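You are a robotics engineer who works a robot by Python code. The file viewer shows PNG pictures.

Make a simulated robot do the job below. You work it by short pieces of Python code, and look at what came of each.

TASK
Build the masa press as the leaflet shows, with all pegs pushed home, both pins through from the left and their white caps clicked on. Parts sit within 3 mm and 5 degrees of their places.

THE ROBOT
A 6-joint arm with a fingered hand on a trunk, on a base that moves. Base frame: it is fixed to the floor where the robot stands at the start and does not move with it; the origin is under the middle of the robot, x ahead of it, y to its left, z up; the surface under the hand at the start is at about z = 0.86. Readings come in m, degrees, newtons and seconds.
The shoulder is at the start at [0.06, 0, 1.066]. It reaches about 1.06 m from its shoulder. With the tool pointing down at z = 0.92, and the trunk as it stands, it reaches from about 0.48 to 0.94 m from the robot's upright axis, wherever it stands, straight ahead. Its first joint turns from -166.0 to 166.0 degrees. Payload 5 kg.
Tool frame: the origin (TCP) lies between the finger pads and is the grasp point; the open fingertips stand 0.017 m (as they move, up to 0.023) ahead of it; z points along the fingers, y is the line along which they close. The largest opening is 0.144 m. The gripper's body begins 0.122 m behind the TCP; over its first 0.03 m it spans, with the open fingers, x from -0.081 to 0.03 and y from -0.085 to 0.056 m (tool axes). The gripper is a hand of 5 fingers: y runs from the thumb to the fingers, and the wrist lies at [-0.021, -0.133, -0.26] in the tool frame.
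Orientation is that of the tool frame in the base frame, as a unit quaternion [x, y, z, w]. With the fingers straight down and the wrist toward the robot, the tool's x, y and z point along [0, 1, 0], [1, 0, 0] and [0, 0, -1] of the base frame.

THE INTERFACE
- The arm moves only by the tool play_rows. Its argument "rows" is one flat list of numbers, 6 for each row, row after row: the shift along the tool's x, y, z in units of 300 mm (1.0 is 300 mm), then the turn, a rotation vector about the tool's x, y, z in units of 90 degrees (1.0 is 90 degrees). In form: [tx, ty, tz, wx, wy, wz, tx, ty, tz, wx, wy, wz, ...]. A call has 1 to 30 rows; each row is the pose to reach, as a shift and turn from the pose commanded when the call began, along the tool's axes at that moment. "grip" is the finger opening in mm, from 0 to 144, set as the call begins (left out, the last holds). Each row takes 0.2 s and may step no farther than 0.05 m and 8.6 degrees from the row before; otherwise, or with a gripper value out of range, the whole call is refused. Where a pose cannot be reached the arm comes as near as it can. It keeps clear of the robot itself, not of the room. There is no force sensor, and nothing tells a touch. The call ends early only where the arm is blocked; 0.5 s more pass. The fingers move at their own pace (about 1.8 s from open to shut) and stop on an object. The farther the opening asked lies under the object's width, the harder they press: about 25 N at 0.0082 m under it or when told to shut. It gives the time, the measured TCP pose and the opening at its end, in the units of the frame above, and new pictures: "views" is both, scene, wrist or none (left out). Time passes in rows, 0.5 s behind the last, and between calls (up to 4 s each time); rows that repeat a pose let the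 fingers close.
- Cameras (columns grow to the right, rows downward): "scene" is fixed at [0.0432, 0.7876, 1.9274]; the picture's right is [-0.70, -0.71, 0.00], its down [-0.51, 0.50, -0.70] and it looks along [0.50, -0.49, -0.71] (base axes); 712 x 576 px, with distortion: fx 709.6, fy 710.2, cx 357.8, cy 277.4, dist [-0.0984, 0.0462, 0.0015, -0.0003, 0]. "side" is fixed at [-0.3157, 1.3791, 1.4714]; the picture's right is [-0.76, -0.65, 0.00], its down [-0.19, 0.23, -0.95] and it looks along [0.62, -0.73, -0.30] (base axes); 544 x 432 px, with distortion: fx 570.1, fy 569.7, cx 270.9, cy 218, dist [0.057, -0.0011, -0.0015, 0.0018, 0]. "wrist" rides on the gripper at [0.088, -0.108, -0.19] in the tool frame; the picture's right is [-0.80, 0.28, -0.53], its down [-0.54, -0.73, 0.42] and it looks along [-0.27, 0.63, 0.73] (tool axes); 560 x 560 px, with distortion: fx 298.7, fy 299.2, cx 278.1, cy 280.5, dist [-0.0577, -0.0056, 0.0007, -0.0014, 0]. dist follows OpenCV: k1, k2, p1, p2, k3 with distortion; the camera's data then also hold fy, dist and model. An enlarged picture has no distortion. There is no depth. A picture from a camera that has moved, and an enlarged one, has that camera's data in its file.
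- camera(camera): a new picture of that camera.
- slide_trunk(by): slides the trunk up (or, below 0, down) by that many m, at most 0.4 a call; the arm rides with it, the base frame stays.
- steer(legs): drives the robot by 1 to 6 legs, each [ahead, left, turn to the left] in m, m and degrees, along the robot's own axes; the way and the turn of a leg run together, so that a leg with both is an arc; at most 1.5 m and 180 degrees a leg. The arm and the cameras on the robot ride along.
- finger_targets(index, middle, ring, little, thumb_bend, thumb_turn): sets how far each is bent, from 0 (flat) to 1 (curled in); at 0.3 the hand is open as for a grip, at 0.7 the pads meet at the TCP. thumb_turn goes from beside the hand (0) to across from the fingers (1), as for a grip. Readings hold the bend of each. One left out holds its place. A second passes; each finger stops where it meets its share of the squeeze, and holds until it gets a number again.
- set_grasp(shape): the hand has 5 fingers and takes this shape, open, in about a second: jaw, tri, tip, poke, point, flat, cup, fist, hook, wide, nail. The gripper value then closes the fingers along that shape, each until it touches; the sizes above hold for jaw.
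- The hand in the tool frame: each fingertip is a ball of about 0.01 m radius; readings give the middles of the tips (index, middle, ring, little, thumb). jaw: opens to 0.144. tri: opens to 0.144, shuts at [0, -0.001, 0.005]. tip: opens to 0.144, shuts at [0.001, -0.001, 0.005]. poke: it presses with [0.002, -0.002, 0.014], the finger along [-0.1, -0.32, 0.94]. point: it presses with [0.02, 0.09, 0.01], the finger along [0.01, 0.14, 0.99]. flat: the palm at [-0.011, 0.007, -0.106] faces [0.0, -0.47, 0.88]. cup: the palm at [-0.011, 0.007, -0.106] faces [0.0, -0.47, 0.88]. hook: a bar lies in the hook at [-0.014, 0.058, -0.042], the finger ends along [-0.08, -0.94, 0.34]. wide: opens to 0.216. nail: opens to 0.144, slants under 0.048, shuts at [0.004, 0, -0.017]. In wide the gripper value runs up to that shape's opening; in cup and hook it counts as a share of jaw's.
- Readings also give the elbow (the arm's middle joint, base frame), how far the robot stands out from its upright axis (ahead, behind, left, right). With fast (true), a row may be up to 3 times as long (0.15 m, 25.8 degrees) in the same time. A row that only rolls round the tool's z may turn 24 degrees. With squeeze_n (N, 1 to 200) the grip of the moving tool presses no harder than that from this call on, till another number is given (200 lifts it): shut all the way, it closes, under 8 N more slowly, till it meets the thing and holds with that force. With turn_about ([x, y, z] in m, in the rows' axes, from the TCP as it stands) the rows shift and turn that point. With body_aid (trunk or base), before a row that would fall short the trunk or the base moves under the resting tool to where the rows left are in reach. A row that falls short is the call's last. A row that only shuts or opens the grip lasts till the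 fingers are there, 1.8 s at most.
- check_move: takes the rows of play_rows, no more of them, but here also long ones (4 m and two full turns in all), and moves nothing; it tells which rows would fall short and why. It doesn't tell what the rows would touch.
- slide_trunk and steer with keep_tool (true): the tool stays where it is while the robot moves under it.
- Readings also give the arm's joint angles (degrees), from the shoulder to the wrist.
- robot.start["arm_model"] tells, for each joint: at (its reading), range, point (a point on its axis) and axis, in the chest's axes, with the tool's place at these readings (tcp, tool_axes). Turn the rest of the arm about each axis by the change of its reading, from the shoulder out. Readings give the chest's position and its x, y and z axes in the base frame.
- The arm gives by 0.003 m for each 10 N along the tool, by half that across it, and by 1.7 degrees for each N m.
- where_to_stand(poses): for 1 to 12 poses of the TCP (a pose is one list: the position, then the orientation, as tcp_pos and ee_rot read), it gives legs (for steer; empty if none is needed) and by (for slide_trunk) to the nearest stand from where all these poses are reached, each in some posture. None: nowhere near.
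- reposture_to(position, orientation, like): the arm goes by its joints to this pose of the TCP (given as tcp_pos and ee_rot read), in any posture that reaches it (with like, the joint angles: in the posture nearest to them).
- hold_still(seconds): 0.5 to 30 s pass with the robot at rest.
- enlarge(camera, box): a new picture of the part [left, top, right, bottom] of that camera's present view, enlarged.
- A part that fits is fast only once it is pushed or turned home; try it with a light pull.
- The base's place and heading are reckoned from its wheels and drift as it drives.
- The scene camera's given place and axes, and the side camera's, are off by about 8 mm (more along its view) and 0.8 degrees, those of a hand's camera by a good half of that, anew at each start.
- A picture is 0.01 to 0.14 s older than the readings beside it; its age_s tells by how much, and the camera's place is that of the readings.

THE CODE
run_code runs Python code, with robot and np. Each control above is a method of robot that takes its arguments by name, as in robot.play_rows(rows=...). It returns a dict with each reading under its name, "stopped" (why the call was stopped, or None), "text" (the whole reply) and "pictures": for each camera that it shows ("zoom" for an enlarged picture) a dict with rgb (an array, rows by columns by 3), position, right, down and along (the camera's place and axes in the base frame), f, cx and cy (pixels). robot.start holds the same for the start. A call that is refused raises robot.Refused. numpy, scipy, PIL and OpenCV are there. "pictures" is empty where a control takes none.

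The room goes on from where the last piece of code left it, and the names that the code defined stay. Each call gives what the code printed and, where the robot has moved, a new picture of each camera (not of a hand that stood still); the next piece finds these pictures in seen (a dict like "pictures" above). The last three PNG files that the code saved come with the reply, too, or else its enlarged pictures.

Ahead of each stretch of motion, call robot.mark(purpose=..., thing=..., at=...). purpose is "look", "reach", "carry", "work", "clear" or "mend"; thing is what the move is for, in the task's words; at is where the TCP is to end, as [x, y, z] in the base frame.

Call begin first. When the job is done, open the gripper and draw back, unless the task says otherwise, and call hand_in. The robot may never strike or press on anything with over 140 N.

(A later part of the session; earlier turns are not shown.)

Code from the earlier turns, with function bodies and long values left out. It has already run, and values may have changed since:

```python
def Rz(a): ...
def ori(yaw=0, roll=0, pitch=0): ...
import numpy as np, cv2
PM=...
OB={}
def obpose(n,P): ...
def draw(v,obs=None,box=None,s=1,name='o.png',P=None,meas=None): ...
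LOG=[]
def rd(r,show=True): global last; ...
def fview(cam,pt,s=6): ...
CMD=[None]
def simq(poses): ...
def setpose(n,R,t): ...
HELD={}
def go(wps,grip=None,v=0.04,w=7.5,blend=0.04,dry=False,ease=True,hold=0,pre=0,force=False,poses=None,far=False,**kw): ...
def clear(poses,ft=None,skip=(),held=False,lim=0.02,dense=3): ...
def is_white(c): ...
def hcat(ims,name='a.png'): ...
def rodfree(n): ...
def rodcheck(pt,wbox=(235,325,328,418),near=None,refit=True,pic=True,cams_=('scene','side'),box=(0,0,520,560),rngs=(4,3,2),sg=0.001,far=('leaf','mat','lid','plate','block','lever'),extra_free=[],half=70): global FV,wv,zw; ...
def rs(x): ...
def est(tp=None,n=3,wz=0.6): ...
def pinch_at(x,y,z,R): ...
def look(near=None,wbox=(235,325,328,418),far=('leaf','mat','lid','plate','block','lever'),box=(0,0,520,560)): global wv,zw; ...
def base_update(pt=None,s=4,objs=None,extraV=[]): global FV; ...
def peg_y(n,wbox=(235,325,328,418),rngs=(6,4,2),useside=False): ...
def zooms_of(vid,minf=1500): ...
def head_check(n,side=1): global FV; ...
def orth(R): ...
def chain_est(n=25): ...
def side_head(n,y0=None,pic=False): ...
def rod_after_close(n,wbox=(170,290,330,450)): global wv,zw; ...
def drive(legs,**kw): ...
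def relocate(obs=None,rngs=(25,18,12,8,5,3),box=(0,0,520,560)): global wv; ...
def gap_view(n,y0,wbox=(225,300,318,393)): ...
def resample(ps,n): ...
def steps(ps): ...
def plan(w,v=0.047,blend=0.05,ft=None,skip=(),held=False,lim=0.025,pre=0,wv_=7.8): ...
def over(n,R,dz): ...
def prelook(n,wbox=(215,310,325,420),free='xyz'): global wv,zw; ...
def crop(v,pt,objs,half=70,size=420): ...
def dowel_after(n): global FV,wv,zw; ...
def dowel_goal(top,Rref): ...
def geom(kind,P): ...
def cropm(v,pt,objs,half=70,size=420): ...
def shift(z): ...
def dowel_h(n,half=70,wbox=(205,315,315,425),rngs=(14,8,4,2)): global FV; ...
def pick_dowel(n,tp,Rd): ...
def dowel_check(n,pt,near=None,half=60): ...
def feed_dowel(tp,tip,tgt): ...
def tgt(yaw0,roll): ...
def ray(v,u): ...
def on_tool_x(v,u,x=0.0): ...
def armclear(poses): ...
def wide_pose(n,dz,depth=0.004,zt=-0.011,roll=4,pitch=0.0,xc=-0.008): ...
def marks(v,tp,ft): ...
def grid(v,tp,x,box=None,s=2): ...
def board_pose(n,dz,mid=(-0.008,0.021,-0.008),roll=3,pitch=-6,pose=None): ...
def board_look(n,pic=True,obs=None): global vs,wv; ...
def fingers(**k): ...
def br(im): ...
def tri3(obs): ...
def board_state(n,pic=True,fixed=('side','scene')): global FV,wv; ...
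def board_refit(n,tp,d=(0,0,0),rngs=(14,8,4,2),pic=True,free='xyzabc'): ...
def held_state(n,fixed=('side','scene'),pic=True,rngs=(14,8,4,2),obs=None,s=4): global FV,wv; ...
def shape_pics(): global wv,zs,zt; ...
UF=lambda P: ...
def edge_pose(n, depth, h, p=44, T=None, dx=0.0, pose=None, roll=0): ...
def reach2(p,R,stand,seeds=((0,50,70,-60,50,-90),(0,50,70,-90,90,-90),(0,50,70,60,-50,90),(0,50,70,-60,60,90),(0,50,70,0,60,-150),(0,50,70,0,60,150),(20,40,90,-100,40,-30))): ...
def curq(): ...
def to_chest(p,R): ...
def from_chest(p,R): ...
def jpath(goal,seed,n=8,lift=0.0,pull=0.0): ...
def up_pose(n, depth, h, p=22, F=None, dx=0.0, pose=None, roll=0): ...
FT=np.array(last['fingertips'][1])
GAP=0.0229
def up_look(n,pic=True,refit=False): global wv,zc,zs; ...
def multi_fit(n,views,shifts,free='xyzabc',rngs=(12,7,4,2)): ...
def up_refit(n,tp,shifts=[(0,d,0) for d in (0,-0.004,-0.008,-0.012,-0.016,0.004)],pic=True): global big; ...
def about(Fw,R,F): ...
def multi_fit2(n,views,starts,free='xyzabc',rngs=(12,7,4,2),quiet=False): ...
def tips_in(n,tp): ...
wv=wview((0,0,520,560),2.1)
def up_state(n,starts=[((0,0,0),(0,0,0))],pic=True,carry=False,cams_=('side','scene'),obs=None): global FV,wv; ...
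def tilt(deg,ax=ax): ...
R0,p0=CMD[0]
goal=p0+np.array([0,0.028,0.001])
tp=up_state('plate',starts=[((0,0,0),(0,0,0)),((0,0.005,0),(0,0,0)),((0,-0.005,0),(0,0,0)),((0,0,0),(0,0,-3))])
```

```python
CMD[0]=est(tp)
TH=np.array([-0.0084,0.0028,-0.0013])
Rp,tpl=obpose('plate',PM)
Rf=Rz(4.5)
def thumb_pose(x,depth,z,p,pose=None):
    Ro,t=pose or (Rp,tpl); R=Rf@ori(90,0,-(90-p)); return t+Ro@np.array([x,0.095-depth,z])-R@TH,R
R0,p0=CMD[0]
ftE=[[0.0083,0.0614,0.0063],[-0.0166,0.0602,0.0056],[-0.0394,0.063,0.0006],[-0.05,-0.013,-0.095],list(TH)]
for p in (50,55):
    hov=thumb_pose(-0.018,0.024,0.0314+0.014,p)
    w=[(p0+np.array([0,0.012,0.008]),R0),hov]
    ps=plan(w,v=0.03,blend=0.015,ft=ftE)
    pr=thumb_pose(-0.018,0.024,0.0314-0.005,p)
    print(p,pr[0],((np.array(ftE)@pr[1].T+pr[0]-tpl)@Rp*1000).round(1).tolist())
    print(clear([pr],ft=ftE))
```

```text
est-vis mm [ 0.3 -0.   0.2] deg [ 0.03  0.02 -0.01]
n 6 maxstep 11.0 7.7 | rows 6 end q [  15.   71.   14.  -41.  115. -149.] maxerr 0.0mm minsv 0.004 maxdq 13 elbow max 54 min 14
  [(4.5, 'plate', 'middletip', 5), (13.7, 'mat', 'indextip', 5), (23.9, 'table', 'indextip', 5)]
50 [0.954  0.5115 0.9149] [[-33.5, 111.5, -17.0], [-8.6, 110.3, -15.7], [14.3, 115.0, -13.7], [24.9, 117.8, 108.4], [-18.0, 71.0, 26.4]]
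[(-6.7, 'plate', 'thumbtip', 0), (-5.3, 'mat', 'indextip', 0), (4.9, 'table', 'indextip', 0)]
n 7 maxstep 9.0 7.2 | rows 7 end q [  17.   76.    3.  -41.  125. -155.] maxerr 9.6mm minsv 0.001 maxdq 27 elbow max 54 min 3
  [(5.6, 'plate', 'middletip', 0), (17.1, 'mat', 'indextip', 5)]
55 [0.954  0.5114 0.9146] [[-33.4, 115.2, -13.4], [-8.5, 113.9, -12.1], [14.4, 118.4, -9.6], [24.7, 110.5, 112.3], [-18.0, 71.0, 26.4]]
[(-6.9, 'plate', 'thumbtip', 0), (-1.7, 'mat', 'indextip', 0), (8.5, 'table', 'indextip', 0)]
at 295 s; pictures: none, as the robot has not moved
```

```python
R0,p0=CMD[0]
def fpose(x,depth,z,p,F=FT,pose=None,yaw=4.5):
    Ro,t=pose or obpose('plate',PM); R=Rz(yaw)@ori(90,0,-(90-p)); return t+Ro@np.array([x,0.095-depth,z])-R@np.array(F),R
hov=fpose(-0.005,0.066,0.0314+0.018,38)
w=[(p0+np.array([0,0.010,0.02]),R0),fpose(-0.01,-0.015,0.052,30),hov]
ps=plan(w,v=0.03,blend=0.012,ft=ftE)
robot.mark(purpose='mend',thing='light plate',at=[float(x) for x in hov[0]])
r=go(None,poses=ps,grip=100)
print(r['shape'],r['fingertips'],r['bend'])
```

```text
n 7 maxstep 28.0 6.9 | rows 7 end q [  16.   65.   20.  -47.  107. -145.] maxerr 17.8mm minsv 0.005 maxdq 15 elbow max 54 min 20
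  [(2.6, 'plate', 'middletip', 0)]
rows 7 end q [  16.   65.   20.  -47.  107. -145.] maxerr 17.8mm minsv 0.005 maxdq 15 elbow max 54 min 20
Traceback (most recent call last):
  File "code175", line 9, in <module>
    r=go(None,poses=ps,grip=100)
  File "code34", line 14, in go
    if e>3 and not force: raise RuntimeError('out of reach')
                          ^^^^^^^^^^^^^^^^^^^^^^^^^^^^^^^^^^
RuntimeError: out of reach
at 295 s; pictures: none, as the robot has not moved
```

```python
pl2=(Rz(5),np.array([0.987,0.468,0.8878]))
Rb_,tb_=obpose('base',PM); plB=(Rb_,tb_+np.array([0,0,0.0404]))
cases={'hover':fpose(-0.005,0.066,0.0494,36),'hover30':fpose(-0.005,0.066,0.0494,30),'entry':fpose(-0.028,-0.01,-0.0095,36,pose=pl2),'deep':fpose(-0.028,0.034,0.0,12,pose=pl2),'lift':fpose(-0.028,0.034,0.10,0,pose=pl2),
 'lidentry':fpose(-0.035,-0.01,-0.0095,36,pose=obpose('lid',PM),yaw=3),'liddeep':fpose(-0.035,0.034,0,12,pose=obpose('lid',PM),yaw=3),'lidlift':fpose(-0.035,0.034,0.1,0,pose=obpose('lid',PM),yaw=3),
 'place':fpose(-0.028,0.034,0.02,12,pose=plB,yaw=2),'placeout':fpose(-0.028,-0.01,0.005,30,pose=plB,yaw=2)}
for st in [(0.19,0.783,-1.7,1.066),(0.195,0.68,-1.7,1.066),(0.195,0.6,-1.7,1.066),(0.195,0.5,-1.7,1.066),(0.195,0.42,-1.7,1.066)]:
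    print(st)
    for k,(p_,R_) in cases.items():
        print('   ',k,reach2(p_,R_,st,seeds=((0,50,54,-60,84,-112),(-30,50,70,-90,70,-100))))
```

```text
(0.19, 0.783, -1.7, 1.066)
    hover []
    hover30 [((12, 65, 23, -54, 103, -139), 0.019)]
    entry [((7, 51, 54, -42, 85, -123), 0.065)]
    deep [((1, 51, 62, -68, 80, -102), 0.077)]
    lift [((-3, 48, 61, -82, 91, -104), 0.077)]
    lidentry []
    liddeep [((20, 78, 14, -64, 86, -134), 0.004)]
    lidlift [((17, 64, 32, -76, 82, -122), 0.035)]
    place []
    placeout []
(0.195, 0.68, -1.7, 1.066)
    hover [((6, 57, 35, -48, 102, -133), 0.038)]
    hover30 [((4, 55, 41, -52, 97, -126), 0.047)]
    entry [((-1, 48, 59, -43, 86, -115), 0.072)]
    deep [((-7, 51, 63, -69, 87, -99), 0.078)]
    lift [((-11, 48, 60, -84, 100, -103), 0.075)]
    lidentry [((18, 69, 22, -46, 99, -142), 0.017)]
    liddeep [((13, 59, 47, -65, 78, -114), 0.058)]
    lidlift [((9, 54, 50, -79, 84, -111), 0.063)]
    place []
    placeout []
(0.195, 0.6, -1.7, 1.066)
    hover [((0, 54, 40, -48, 101, -126), 0.045)]
    hover30 [((-3, 53, 43, -54, 99, -121), 0.05)]
    entry [((-8, 49, 58, -44, 89, -110), 0.07)]
    deep [((-14, 53, 58, -70, 94, -98), 0.072)]
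    lift [((-18, 52, 53, -87, 109, -106), 0.065)]
    lidentry [((12, 58, 42, -44, 90, -130), 0.048)]
    liddeep [((7, 56, 54, -67, 80, -108), 0.067)]
    lidlift [((3, 51, 55, -81, 89, -107), 0.069)]
    place [((52, 66, 31, -44, 59, -150), 0.036)]
    placeout []
(0.195, 0.5, -1.7, 1.066)
    hover [((-8, 56, 37, -51, 106, -121), 0.041)]
    hover30 [((-10, 56, 38, -57, 106, -118), 0.042)]
    entry [((-16, 53, 51, -46, 96, -106), 0.061)]
    deep [((-22, 60, 47, -73, 106, -101), 0.055)]
    lift [((-25, 63, 35, -94, 125, -116), 0.037)]
    lidentry [((5, 53, 51, -43, 89, -121), 0.061)]
    liddeep [((-1, 54, 57, -68, 86, -103), 0.071)]
    lidlift [((-5, 51, 55, -83, 97, -106), 0.069)]
    place [((47, 46, 68, -52, 46, -128), 0.077)]
    placeout [((50, 51, 53, -35, 69, -156), 0.066)]
(0.195, 0.42, -1.7, 1.066)
    hover [((-14, 62, 27, -55, 115, -121), 0.024)]
    hover30 [((-17, 64, 24, -62, 118, -121), 0.02)]
    entry [((-22, 60, 38, -49, 105, -106), 0.042)]
    deep [((-27, 72, 24, -81, 123, -113), 0.019)]
    lift []
    lidentry [((-2, 52, 52, -44, 90, -115), 0.063)]
    liddeep [((-8, 55, 56, -70, 92, -101), 0.068)]
    lidlift [((-12, 53, 51, -86, 105, -107), 0.063)]
    place [((43, 36, 84, -59, 44, -115), 0.08)]
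    placeout [((45, 38, 74, -35, 61, -145), 0.089)]
at 295 s; pictures: none, as the robot has not moved
```

```python
R0,p0=CMD[0]
hov=fpose(-0.008,0.066,0.0314+0.016,34,yaw=24)
w=[(p0+np.array([0,0.010,0.02]),R0),fpose(-0.012,-0.012,0.052,27,yaw=14),hov]
ps=plan(w,v=0.03,blend=0.012,ft=ftE)
print(armclear(ps))
txt,e=simq(ps)
if e<0.5 and float(txt.split('min')[-1])>30:
    robot.mark(purpose='mend',thing='light plate',at=[float(x) for x in hov[0]])
    r=go(None,poses=ps,grip=100)
    print(r['shape'],r['fingertips'],r['bend'])
```

```text
n 7 maxstep 29.0 7.3 | rows 7 end q [  16.   53.   42.  -40.   86. -153.] maxerr 0.0mm minsv 0.049 maxdq 9 elbow max 56 min 42
  [(2.7, 'plate', 'middletip', 0)]
{'shelf': (0.043, 6)}
rows 7 end q [  16.   53.   42.  -40.   86. -153.] maxerr 0.0mm minsv 0.049 maxdq 9 elbow max 56 min 42
t 296.9 tcp [0.967, 0.4247, 0.9917] [-0.176, 0.866, -0.458, 0.092] w 0.1001 q [16.1, 52.7, 0.0, 42.5, -40.0, 86.5, -153.1] chest [0.1894, 0.7825, 1.0664]  
 meas-aim mm [-1.3  1.5 -0.3] deg [ 0.23  0.22 -0.06] | meas-chain [-0.9  2.3 -0.8] [ 0.15  0.03 -0.01]
wide [[0.0079, 0.0608, 0.0049], [-0.0163, 0.0604, 0.0047], [-0.0393, 0.0609, 0.0], [-0.0594, 0.0622, -0.018], [0.0003, -0.0611, 0.004]] [0.42, 0.42, 0.42, 0.43, 0.42, 0.99]
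at 297 s; pictures: scene, wrist, side
```

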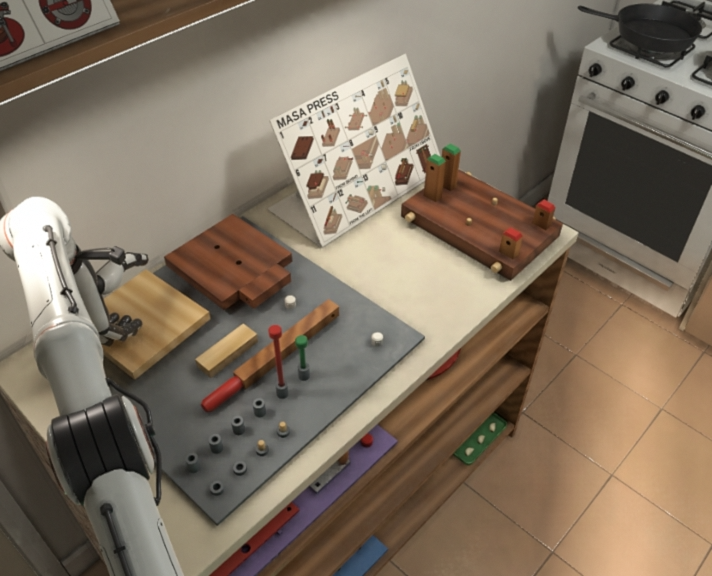

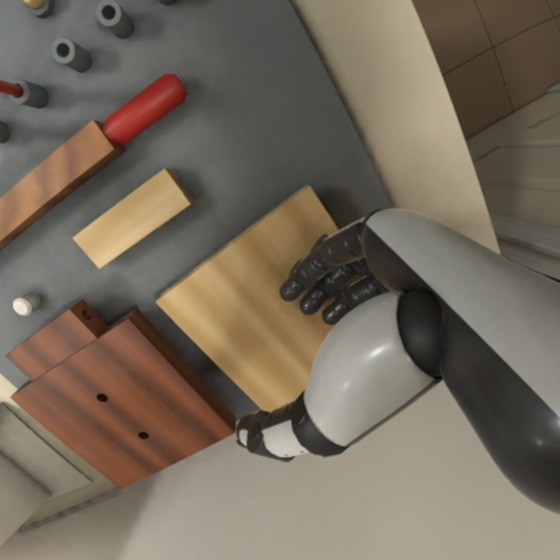

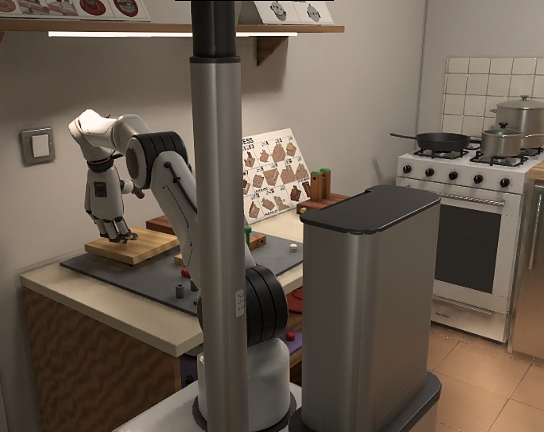

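```python
r=fingers(little=1.0,thumb_bend=0.74,thumb_turn=1.0)
tp=up_state('plate',pic=False); HELD.clear()
zs=fview('side',tp[1]+tp[0]@FT,6)
hcat([br(draw(zs,['plate'],name=None)),br(wv['rgb'][300:900,300:900]) if 'rgb' in wv else br(draw(zs,['plate'],name=None))],'b.png')
```

```text
t 298.1 tcp [0.967, 0.4248, 0.9919] [-0.176, 0.866, -0.459, 0.092] w 0.0452 q [16.1, 52.6, 0.0, 42.6, -40.0, 86.4, -152.9] chest [0.1894, 0.7825, 1.0664]  
[[0.0079, 0.0608, 0.0049], [-0.0163, 0.0604, 0.0047], [-0.0388, 0.0609, -0.0002], [-0.0639, 0.0259, -0.0139], [0.0024, 0.0005, -0.0002]] [0.42, 0.42, 0.42, 0.6, 0.74, 1.0] 0.0452
w108 he_t [ 0.087  -0.11   -0.1889] he_R diff [0.002  0.1143 0.0502]
 view w108 n 443 med|r| 0.43 out% 4
 vis-read mm [ 1.3 -0.6  0.2] deg [-0.05 -0.02  0.15] sd [np.float64(0.08), np.float64(0.07), np.float64(0.1)]
 view w108 n 51 med|r| 0.29 out% 0
 view side136 n 58 med|r| 0.23 out% 0
 view scene136 n 44 med|r| 0.16 out% 0
 t [0.9883 0.4447 0.8875] rot [ 0.04 -0.06  6.97] z [-0.001  -0.0008  1.    ]
tips in board frame [[-31.6, 25.8, 47.7], [-8.5, 32.9, 48.1], [11.7, 43.6, 50.3], [38.3, 43.1, 86.9], [-17.5, -0.8, 100.5]]
held plate t [-0.0149  0.0812  0.0597] axes [[-0.956, -0.168, 0.242], [-0.294, 0.535, -0.792], [0.003, -0.828, -0.561]]
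at 298 s; pictures: scene, wrist, side, b.png
```

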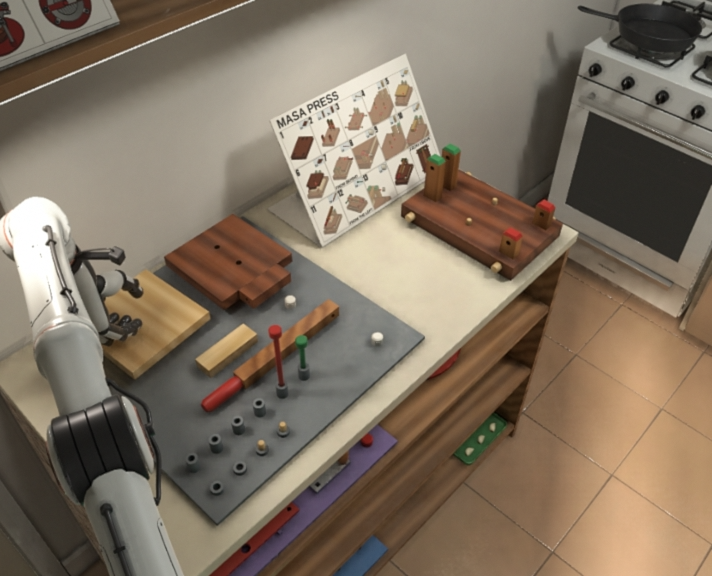

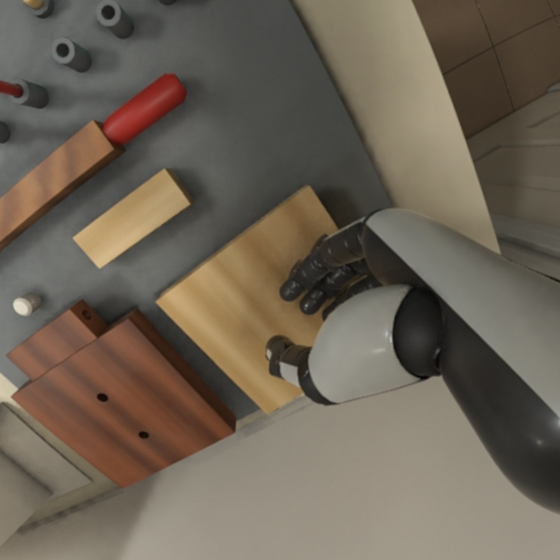

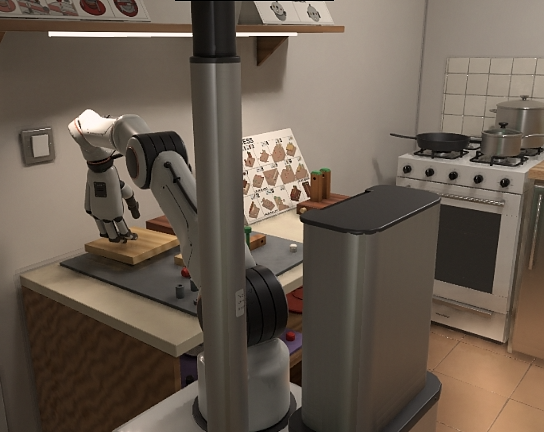

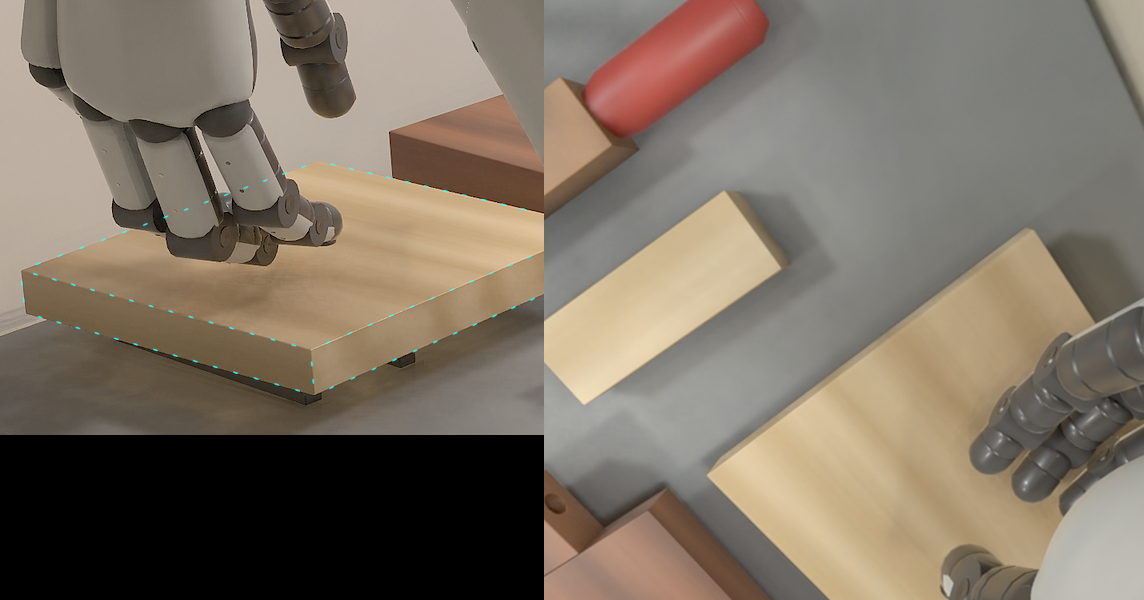

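```python
CMD[0]=est(tp); R0,p0=CMD[0]
FT=np.array([-0.0163,0.0604,0.0047])
a=fpose(-0.004,0.078,0.0314+0.006,35,F=FT,yaw=24); b=fpose(-0.004,0.080,0.0314-0.0028,35,F=FT,yaw=24)
d=Rz(3)@np.array([0,0.028,0])
c=(b[0]+d,b[1]); e_=(c[0]+np.array([0,0.002,0.012]),c[1])
ps=[a,b,b]+[(b[0]+d*u,b[1]) for u in (0.2,0.5,0.8,1.0,1.0)]+[e_]
print(steps(ps),simq(ps)[0],armclear(ps))
robot.mark(purpose='mend',thing='light plate',at=[float(x) for x in c[0]])
r=go(None,poses=ps)
print(r['fingertips'],r['bend'])
tp=up_state('plate',starts=[((0,0,0),(0,0,0)),((-0.001,0.026,0),(0,0,0)),((-0.001,0.02,0),(0,0,0)),((0,0.01,0),(0,0,0))]); HELD.clear()
```

```text
est-vis mm [-0.1 -0.4  0.1] deg [ 0.    0.01 -0.03]
(array([20.,  9.,  0.,  6.,  8.,  8.,  6.,  0., 12.]), array([0.9, 0. , 0. , 0. , 0. , 0. , 0. , 0. , 0. ])) rows 9 end q [  15.   54.   41.  -40.   87. -153.] maxerr 0.0mm minsv 0.039 maxdq 7 elbow max 42 min 35 {'shelf': (0.048, 8)}
rows 9 end q [  15.   54.   41.  -40.   87. -153.] maxerr 0.0mm minsv 0.039 maxdq 7 elbow max 42 min 35
t 300.5 tcp [0.9751, 0.4351, 0.9854] [-0.176, 0.869, -0.453, 0.094] w 0.0461 q [15.4, 53.9, 0.0, 41.3, -39.7, 87.0, -152.6] chest [0.1894, 0.7826, 1.0663]  
 meas-aim mm [ 1.3 -1.   1.3] deg [ 0.02 -0.24  0.04] | meas-chain [1.6 0.4 1. ] [ 0.01 -0.25  0.13]
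[[0.0079, 0.0608, 0.0049], [-0.015, 0.0597, 0.0049], [-0.039, 0.0597, 0.001], [-0.044, -0.0248, -0.0418], [0.0025, 0.0002, 0.0003]] [0.42, 0.42, 0.42, 0.83, 0.75, 1.0]
w109 he_t [ 0.0885 -0.1083 -0.1893] he_R diff [0.0365 0.2816 0.0412]
 view w109 n 397 med|r| 0.44 out% 4
 vis-read mm [-0.6 -0.2 -1.8] deg [-0.07  0.08  0.06] sd [np.float64(0.08), np.float64(0.07), np.float64(0.1)]
 view w109 n 53 med|r| 0.32 out% 0
 view side137 n 53 med|r| 0.26 out% 0
 view scene137 n 47 med|r| 0.21 out% 0
 t [0.9882 0.4447 0.8876] rot [ 0.01 -0.03  6.95] z [-0.0005 -0.0002  1.    ]
tips in board frame [[-24.4, 36.5, 39.5], [-2.3, 42.7, 40.4], [19.7, 52.8, 42.7], [28.2, 41.6, 136.5], [-10.2, 8.6, 91.9]]
held plate t [-0.0046  0.0691  0.062 ] axes [[-0.956, -0.167, 0.243], [-0.295, 0.547, -0.784], [-0.002, -0.82, -0.572]]
at 301 s; pictures: scene, wrist, side, b.png
```

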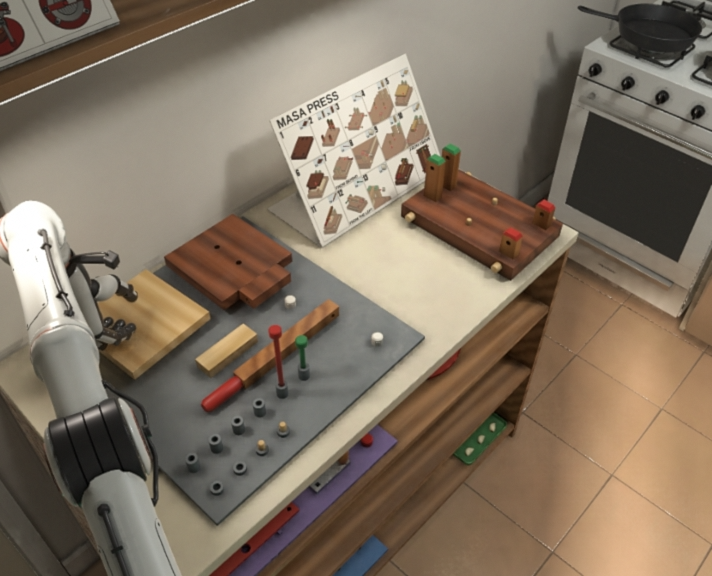

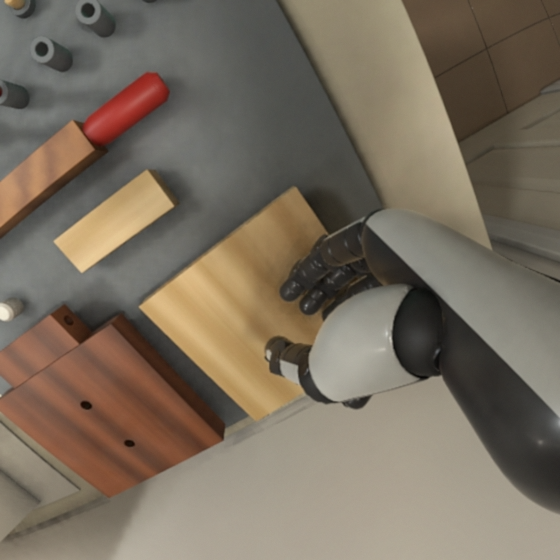

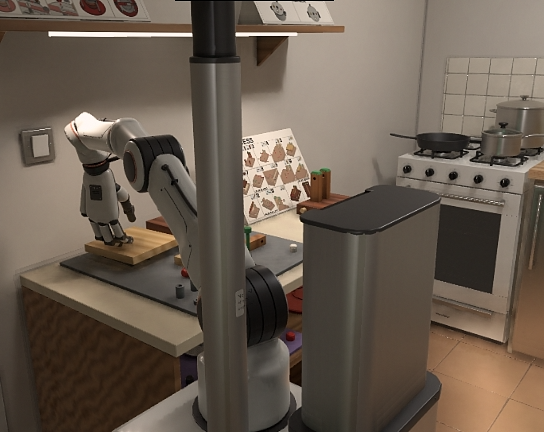

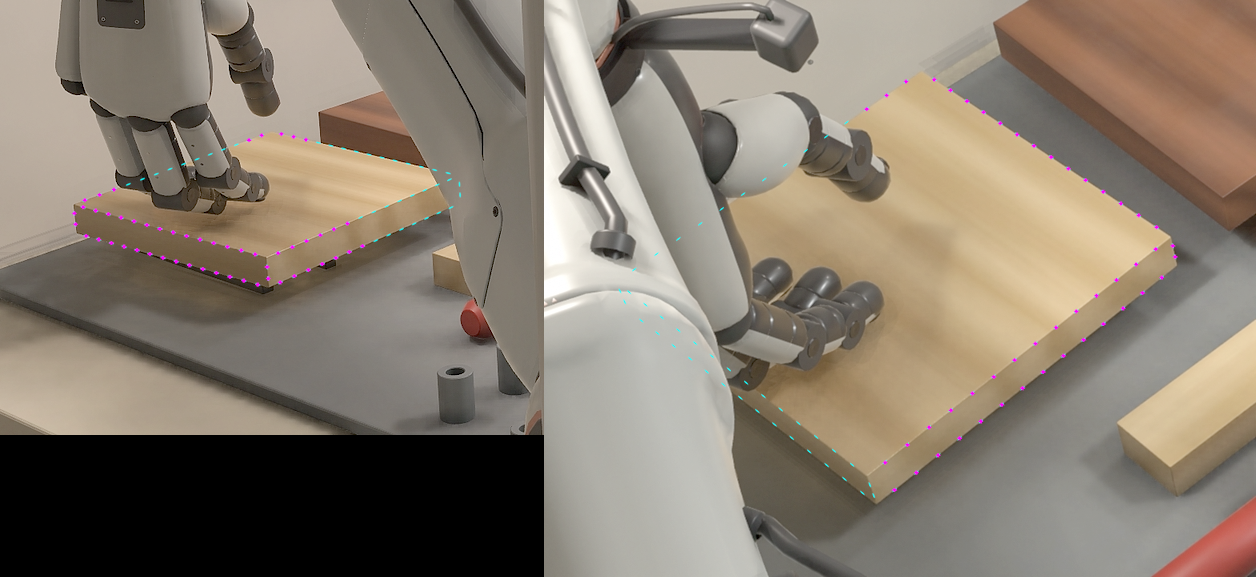

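```python
CMD[0]=est(tp); R0,p0=CMD[0]
pre_=fpose(-0.005,-0.016,-0.0070,36,F=FT,yaw=6)
w=[(p0+np.array([0,0.01,0.008]),R0),fpose(-0.005,-0.022,0.048,36,F=FT,yaw=10),fpose(-0.005,-0.022,0.005,36,F=FT,yaw=6),pre_]
ps=plan(w,v=0.025,blend=0.01)
print(armclear(ps))
robot.mark(purpose='mend',thing='light plate',at=[float(x) for x in pre_[0]])
r=go(None,poses=ps)
print(r['fingertips'],r['bend'])
tp=up_state('plate',pic=False); HELD.clear()
zs=fview('side',tp[1]+tp[0]@FT,6); zc=fview('scene',tp[1]+tp[0]@FT,6)
hcat([br(draw(v,['plate'],name=None)) for v in (zs,zc)],'b.png')
```

```text
est-vis mm [-0.3  0.4  0.3] deg [ 0.03  0.07 -0.05]
n 7 maxstep 25.0 5.3 | rows 7 end q [  10.   57.   43.  -44.   91. -130.] maxerr 0.0mm minsv 0.047 maxdq 6 elbow max 43 min 41
  [(4.4, 'mat', 'indextip', 6), (6.1, 'plate', 'middletip', 6), (14.7, 'table', 'indextip', 6)]
{'shelf': (0.038, 2)}
rows 7 end q [  10.   57.   43.  -44.   91. -130.] maxerr 0.0mm minsv 0.047 maxdq 6 elbow max 43 min 41
t 302.4 tcp [0.9524, 0.5032, 0.9368] [-0.036, 0.891, -0.452, 0.018] w 0.0461 q [9.8, 56.6, 0.0, 42.8, -43.6, 91.0, -129.7] chest [0.1895, 0.7827, 1.0664]  
 meas-aim mm [-1.  -0.1  0.8] deg [ 0.23  0.06 -0.36] | meas-chain [-0.3  0.2  0.2] [ 0.15 -0.03 -0.21]
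[[0.0079, 0.0608, 0.0049], [-0.015, 0.0597, 0.0049], [-0.0394, 0.0608, -0.0001], [-0.0426, -0.0287, -0.0627], [0.0025, 0.0002, 0.0003]] [0.42, 0.42, 0.42, 0.89, 0.75, 1.0]
w110 he_t [ 0.0873 -0.1074 -0.1906] he_R diff [0.186  0.1514 0.0269]
 view w110 n 297 med|r| 0.45 out% 2
 vis-read mm [ 1.1  0.8 -0.7] deg [-0.12 -0.    0.13] sd [np.float64(0.08), np.float64(0.06), np.float64(0.1)]
 view w110 n 55 med|r| 0.38 out% 0
 view side138 n 31 med|r| 0.18 out% 0
 view scene138 n 77 med|r| 0.31 out% 0
 t [0.9881 0.4447 0.8877] rot [-0.05  0.02  6.91] z [0.0003 0.001  1.    ]
tips in board frame [[-28.9, 112.3, -7.3], [-6.0, 111.2, -6.4], [18.5, 115.4, -4.3], [21.7, 113.0, 104.9], [-24.1, 80.1, 44.4]]
held plate t [-0.0232 -0.011   0.0908] axes [[-1.0, 0.012, -0.016], [0.02, 0.59, -0.807], [0.0, -0.807, -0.59]]
at 302 s; pictures: scene, wrist, side, b.png
```

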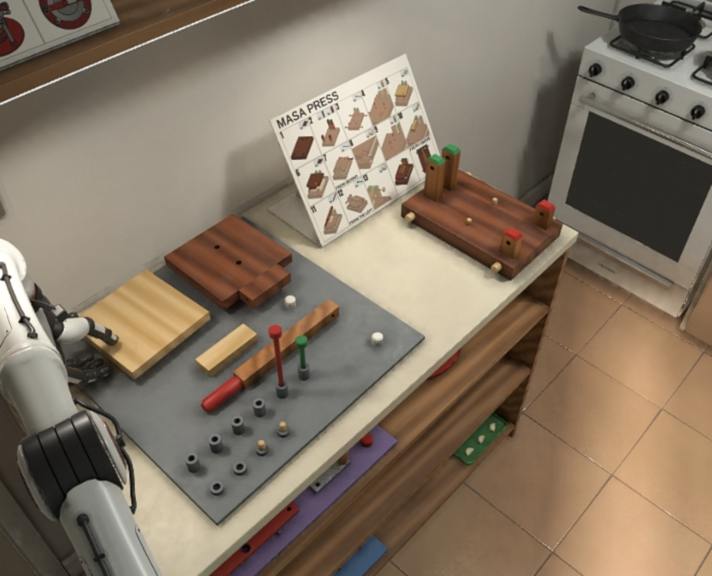

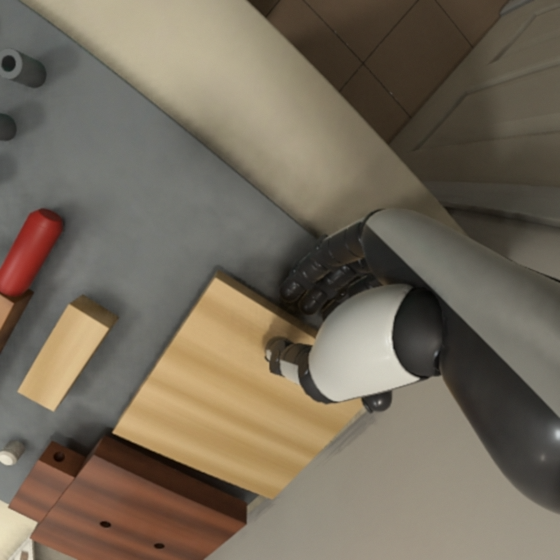

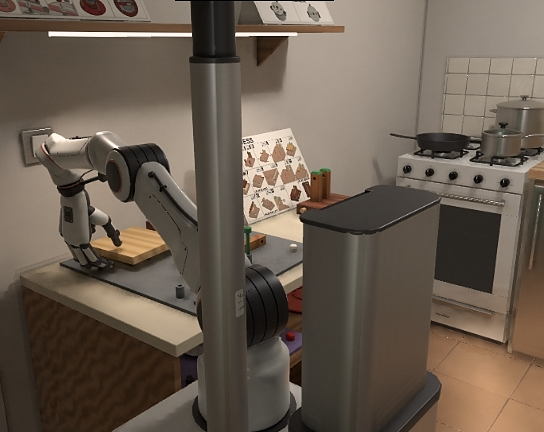

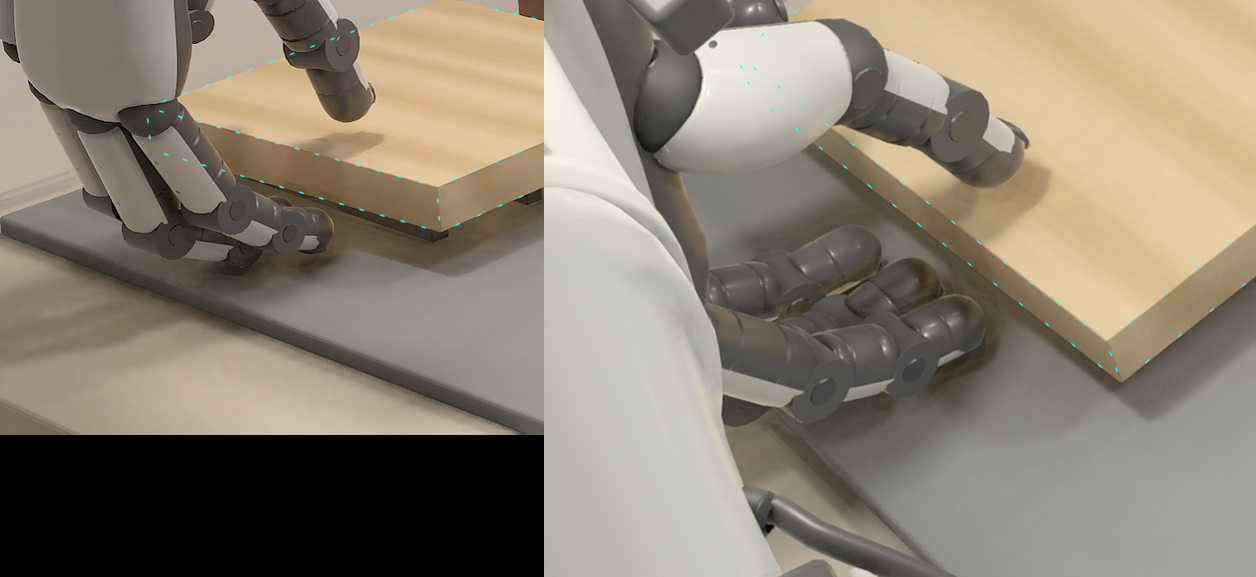

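```python
CMD[0]=est(tp); R0,p0=CMD[0]
E=[fpose(-0.005,d,z,p,F=FT,yaw=6.5) for d,z,p in [(-0.011,-0.0094,36),(-0.004,-0.0097,36),(0.003,-0.0095,36),(0.008,-0.0078,35)]]
print(steps(E))
robot.mark(purpose='mend',thing='light plate',at=[float(x) for x in E[-1][0]])
r=go(None,poses=E)
print(r['fingertips'],r['bend'])
r=fingers(index=0.52,middle=0.52,thumb_bend=0.79,thumb_turn=1.0)
tp=up_state('plate',starts=[((0,0,0),(0,0,0)),((0,0,0),(5,0,0)),((0,-0.002,0),(9,0,0)),((0,-0.006,0),(9,0,0))]); HELD.clear()
```

```text
est-vis mm [-0.2 -0.2  0.1] deg [-0.01  0.01  0.02]
(array([6., 7., 7., 5.]), array([0.7, 0. , 0. , 1. ]))
rows 4 end q [  11.   58.   40.  -44.   91. -132.] maxerr 0.0mm minsv 0.046 maxdq 1 elbow max 43 min 40
t 303.7 tcp [0.9547, 0.4801, 0.9351] [-0.04, 0.888, -0.458, 0.023] w 0.046 q [11.3, 58.0, 0.0, 40.7, -44.1, 90.6, -131.5] chest [0.1895, 0.7827, 1.0663]  
 meas-aim mm [-1.3 -0.1 -0.7] deg [ 0.47 -0.18 -0.2 ] | meas-chain [-0.6  0.6 -1. ] [ 0.47 -0.21 -0.25]
[[0.0079, 0.0608, 0.0049], [-0.015, 0.0597, 0.0049], [-0.0394, 0.0608, -0.0001], [-0.0445, -0.0254, -0.077], [0.0025, 0.0002, 0.0003]] [0.42, 0.42, 0.42, 0.93, 0.75, 1.0]
t 304.8 tcp [0.9551, 0.4804, 0.9364] [-0.04, 0.886, -0.461, 0.022] w 0.0249 q [11.2, 58.1, 0.0, 40.6, -44.4, 90.7, -131.5] chest [0.1895, 0.7827, 1.0664]  
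[[0.009, 0.0479, 0.0063], [-0.0154, 0.0462, 0.0078], [-0.0394, 0.0608, -0.0001], [-0.047, -0.0217, -0.0875], [0.0048, 0.01, -0.004]] [0.49, 0.5, 0.42, 0.96, 0.78, 1.0] 0.0249
w111 he_t [ 0.0878 -0.109  -0.1895] he_R diff [ 0.0858  0.0977 -0.0328]
 view w111 n 338 med|r| 0.48 out% 1
 vis-read mm [ 1.  -0.6 -0.2] deg [-0.1   0.04  0.18] sd [np.float64(0.07), np.float64(0.05), np.float64(0.09)]
 view w111 n 43 med|r| 0.33 out% 2
 view side140 n 24 med|r| 0.16 out% 0
 view scene140 n 62 med|r| 0.26 out% 0
 t [0.9881 0.4446 0.8879] rot [ 7.67 -0.09  6.99] z [ 0.0066 -0.1332  0.9911]
tips in board frame [[-30.2, 77.9, -8.6], [-5.8, 75.6, -7.9], [18.3, 89.0, -17.4], [27.1, 128.8, 95.9], [-25.8, 69.6, 29.8]]
held plate t [-0.0219  0.0045  0.0712] axes [[-1.0, -0.002, -0.012], [0.01, 0.459, -0.889], [0.007, -0.889, -0.459]]
at 305 s; pictures: scene, wrist, side, b.png
```

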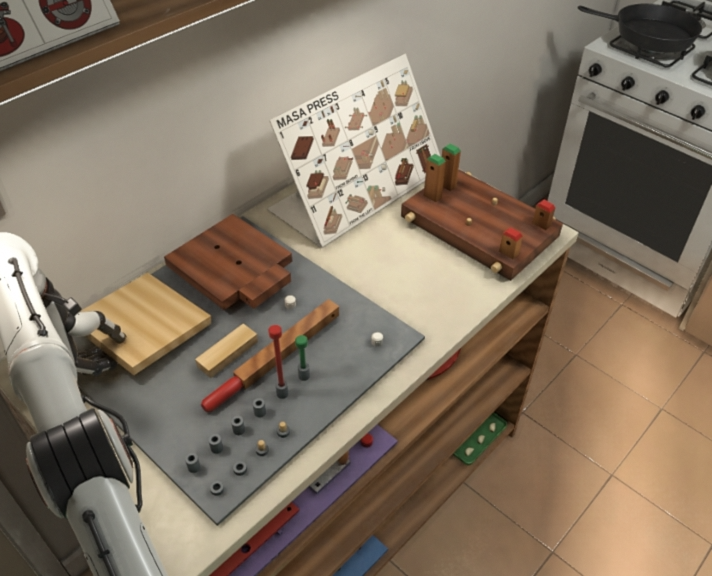

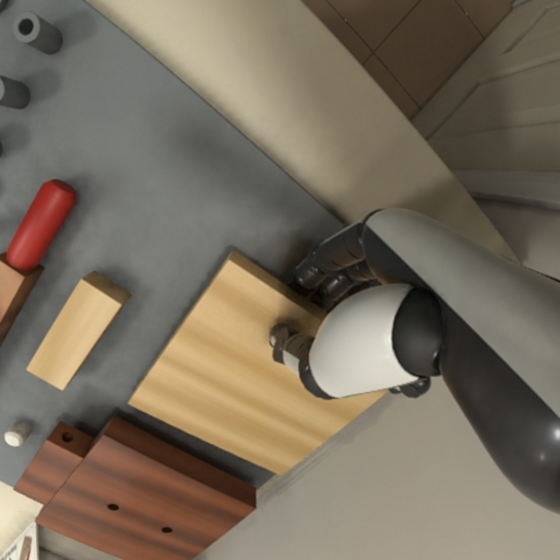

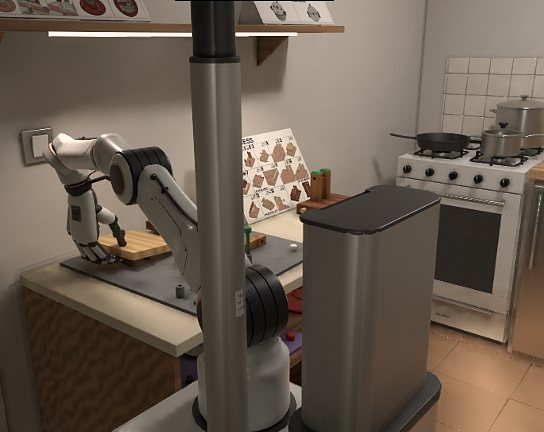

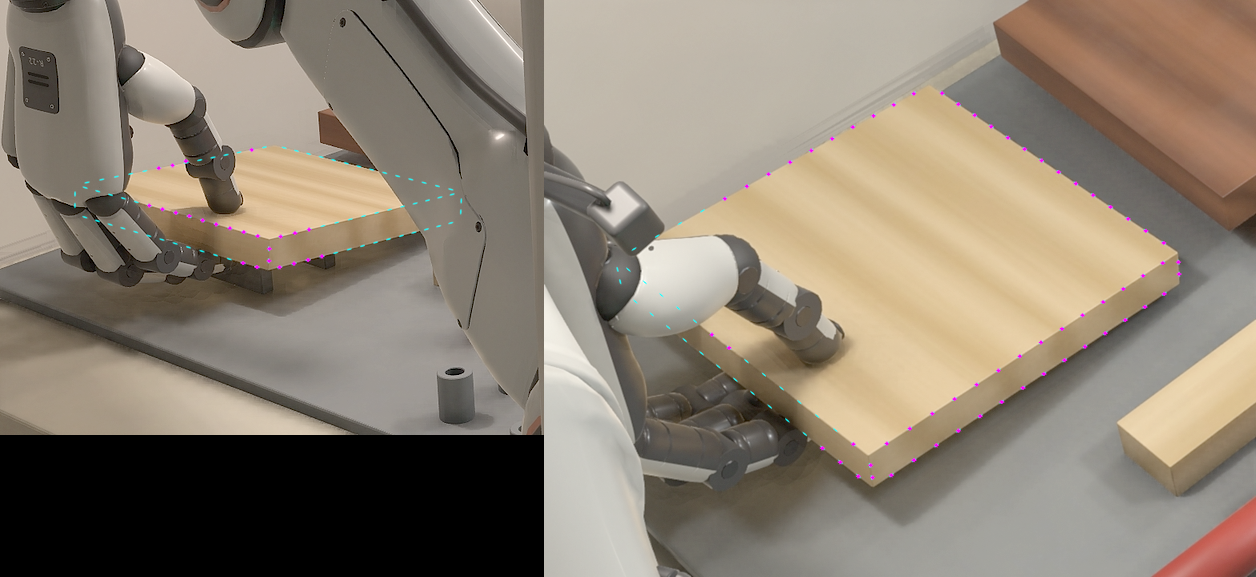

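```python
CMD[0]=est(tp); R0,p0=CMD[0]
goal=p0+Rz(4)@np.array([0,0.032,0.001])
robot.mark(purpose='mend',thing='light plate',at=[float(x) for x in goal])
r=go([(goal,R0)],v=0.01)
print(r['fingertips'],r['bend'])
tp=up_state('plate',starts=[((0,0,0),(0,0,0)),((-0.002,0.031,0.003),(-2,0,0)),((-0.002,0.031,0.003),(-2,0,-3)),((0,0.015,0.002),(-1,0,0)),((0,0.0,0.0),(-7.6,0,0))]); HELD.clear()
```

```text
est-vis mm [-0.1  0.2 -0.1] deg [0.02 0.03 0.03]
rows 5 end q [   9.   56.   45.  -44.   89. -128.] maxerr 0.0mm minsv 0.047 maxdq 1 elbow max 45 min 41
t 306.3 tcp [0.9533, 0.5123, 0.9345] [-0.041, 0.885, -0.463, 0.022] w 0.0254 q [8.6, 55.6, 0.0, 45.2, -44.6, 89.1, -127.6] chest [0.1895, 0.7827, 1.0663]  
 meas-aim mm [-1.   0.4 -2.6] deg [-0.18 -0.03 -0.11] | meas-chain [-0.3  0.7 -2.8] [-0.19 -0.09 -0.15]
[[0.0102, 0.047, 0.006], [-0.0142, 0.0458, 0.0061], [-0.0394, 0.0608, -0.0001], [-0.0491, -0.0179, -0.0913], [0.0046, 0.0082, -0.0051]] [0.5, 0.5, 0.42, 0.98, 0.8, 1.0]
w112 he_t [ 0.0873 -0.1095 -0.1907] he_R diff [ 0.2522  0.2773 -0.0162]
 view w112 n 301 med|r| 0.43 out% 2
 vis-read mm [ 1.1 -0.6  1.5] deg [-0.28  0.05  0.  ] sd [np.float64(0.09), np.float64(0.06), np.float64(0.1)]
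 view w112 n 38 med|r| 0.55 out% 0
 view side141 n 30 med|r| 0.2 out% 0
 view scene141 n 62 med|r| 0.42 out% 0
 t [0.9853 0.4753 0.8911] rot [ 5.92 -0.08  7.16] z [ 0.005  -0.1029  0.9947]
tips in board frame [[-30.6, 78.5, -8.8], [-6.2, 77.5, -8.0], [19.1, 89.7, -18.4], [30.2, 131.9, 94.3], [-24.8, 69.6, 30.5]]
held plate t [-0.0215  0.0017  0.0702] axes [[-1.0, 0.001, -0.016], [0.014, 0.479, -0.878], [0.007, -0.878, -0.479]]
at 306 s; pictures: scene, wrist, side, b.png
```

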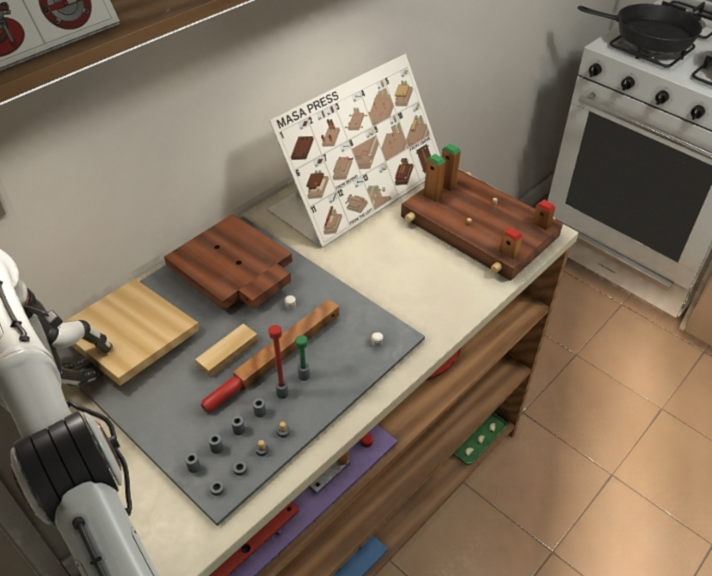

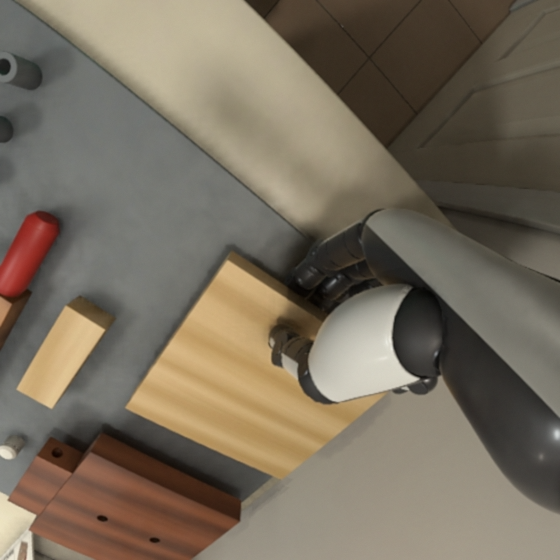

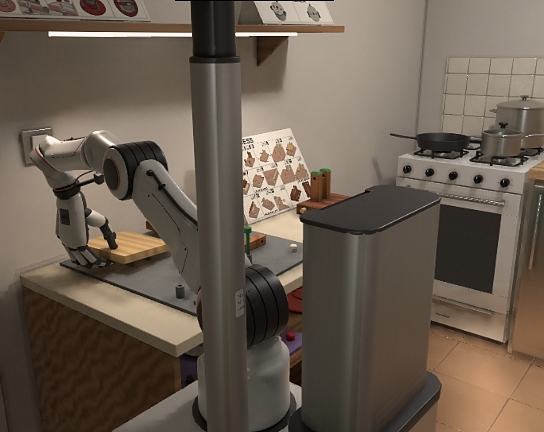

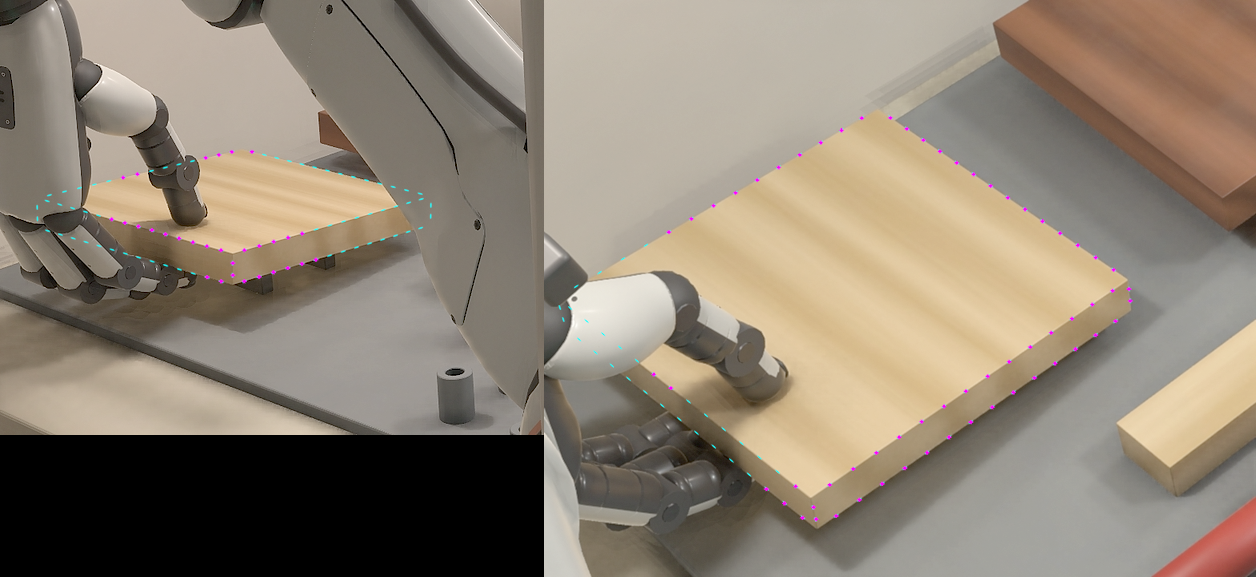

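```python
CMD[0]=est(tp); R0,p0=CMD[0]
out=Rz(7)@np.array([0,1.0,0]); up=np.array([0,0,1.0])
ps=[(p0,R0)]*2+[(p0+out*a+up*b,R0) for a,b in [(0.006,0),(0.016,0.0005),(0.026,0.004),(0.029,0.018),(0.029,0.032)]]
robot.mark(purpose='mend',thing='light plate',at=[float(x) for x in ps[-1][0]+up*0.012])
r=go(None,poses=ps,grip=100)
R0,p0=CMD[0]
ps=[(p0+up*b+Rz(7)@np.array([a,0,0]),R0) for a,b in [(-0.004,0.008),(-0.01,0.012),(-0.016,0.013),(-0.02,0.013),(-0.022,0.013)]]
r=go(None,poses=ps,grip=216)
print(r['shape'],r['fingertips'],r['bend'],r['width'])
```

```text
est-vis mm [-0.   0.2  0.6] deg [ 0.26 -0.    0.06]
rows 7 end q [   6.   53.   45.  -46.   93. -128.] maxerr 0.0mm minsv 0.052 maxdq 2 elbow max 48 min 45
t 308.2 tcp [0.9506, 0.5416, 0.9689] [-0.041, 0.887, -0.46, 0.024] w 0.1071 q [6.6, 52.6, 0.0, 45.7, -45.3, 92.8, -128.2] chest [0.1895, 0.7828, 1.0663]  
 meas-aim mm [-0.7  0.9  0.3] deg [ 0.44 -0.22  0.04] | meas-chain [-0.   1.1 -0.4] [ 0.22 -0.25 -0.04]
rows 5 end q [   7.   47.   54.  -45.   90. -126.] maxerr 0.0mm minsv 0.054 maxdq 2 elbow max 54 min 46
t 309.8 tcp [0.928, 0.5378, 0.9823] [-0.039, 0.886, -0.461, 0.022] w 0.2152 q [7.0, 46.7, 0.0, 53.9, -44.3, 89.8, -126.4] chest [0.1893, 0.7829, 1.0664]  
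 meas-aim mm [-1.4 -0.6  0.7] deg [ 0.28 -0.14 -0.27] | meas-chain [-0.7 -0.5 -0. ] [ 0.06 -0.16 -0.33]
wide [[0.0087, 0.1171, -0.0254], [-0.016, 0.1179, -0.0238], [-0.0395, 0.1189, -0.0284], [-0.0649, 0.1126, -0.0548], [0.0001, -0.119, -0.0222]] [0.14, 0.15, 0.12, 0.0, 0.0, 1.0] 0.2152
at 310 s; pictures: scene, wrist, side
```

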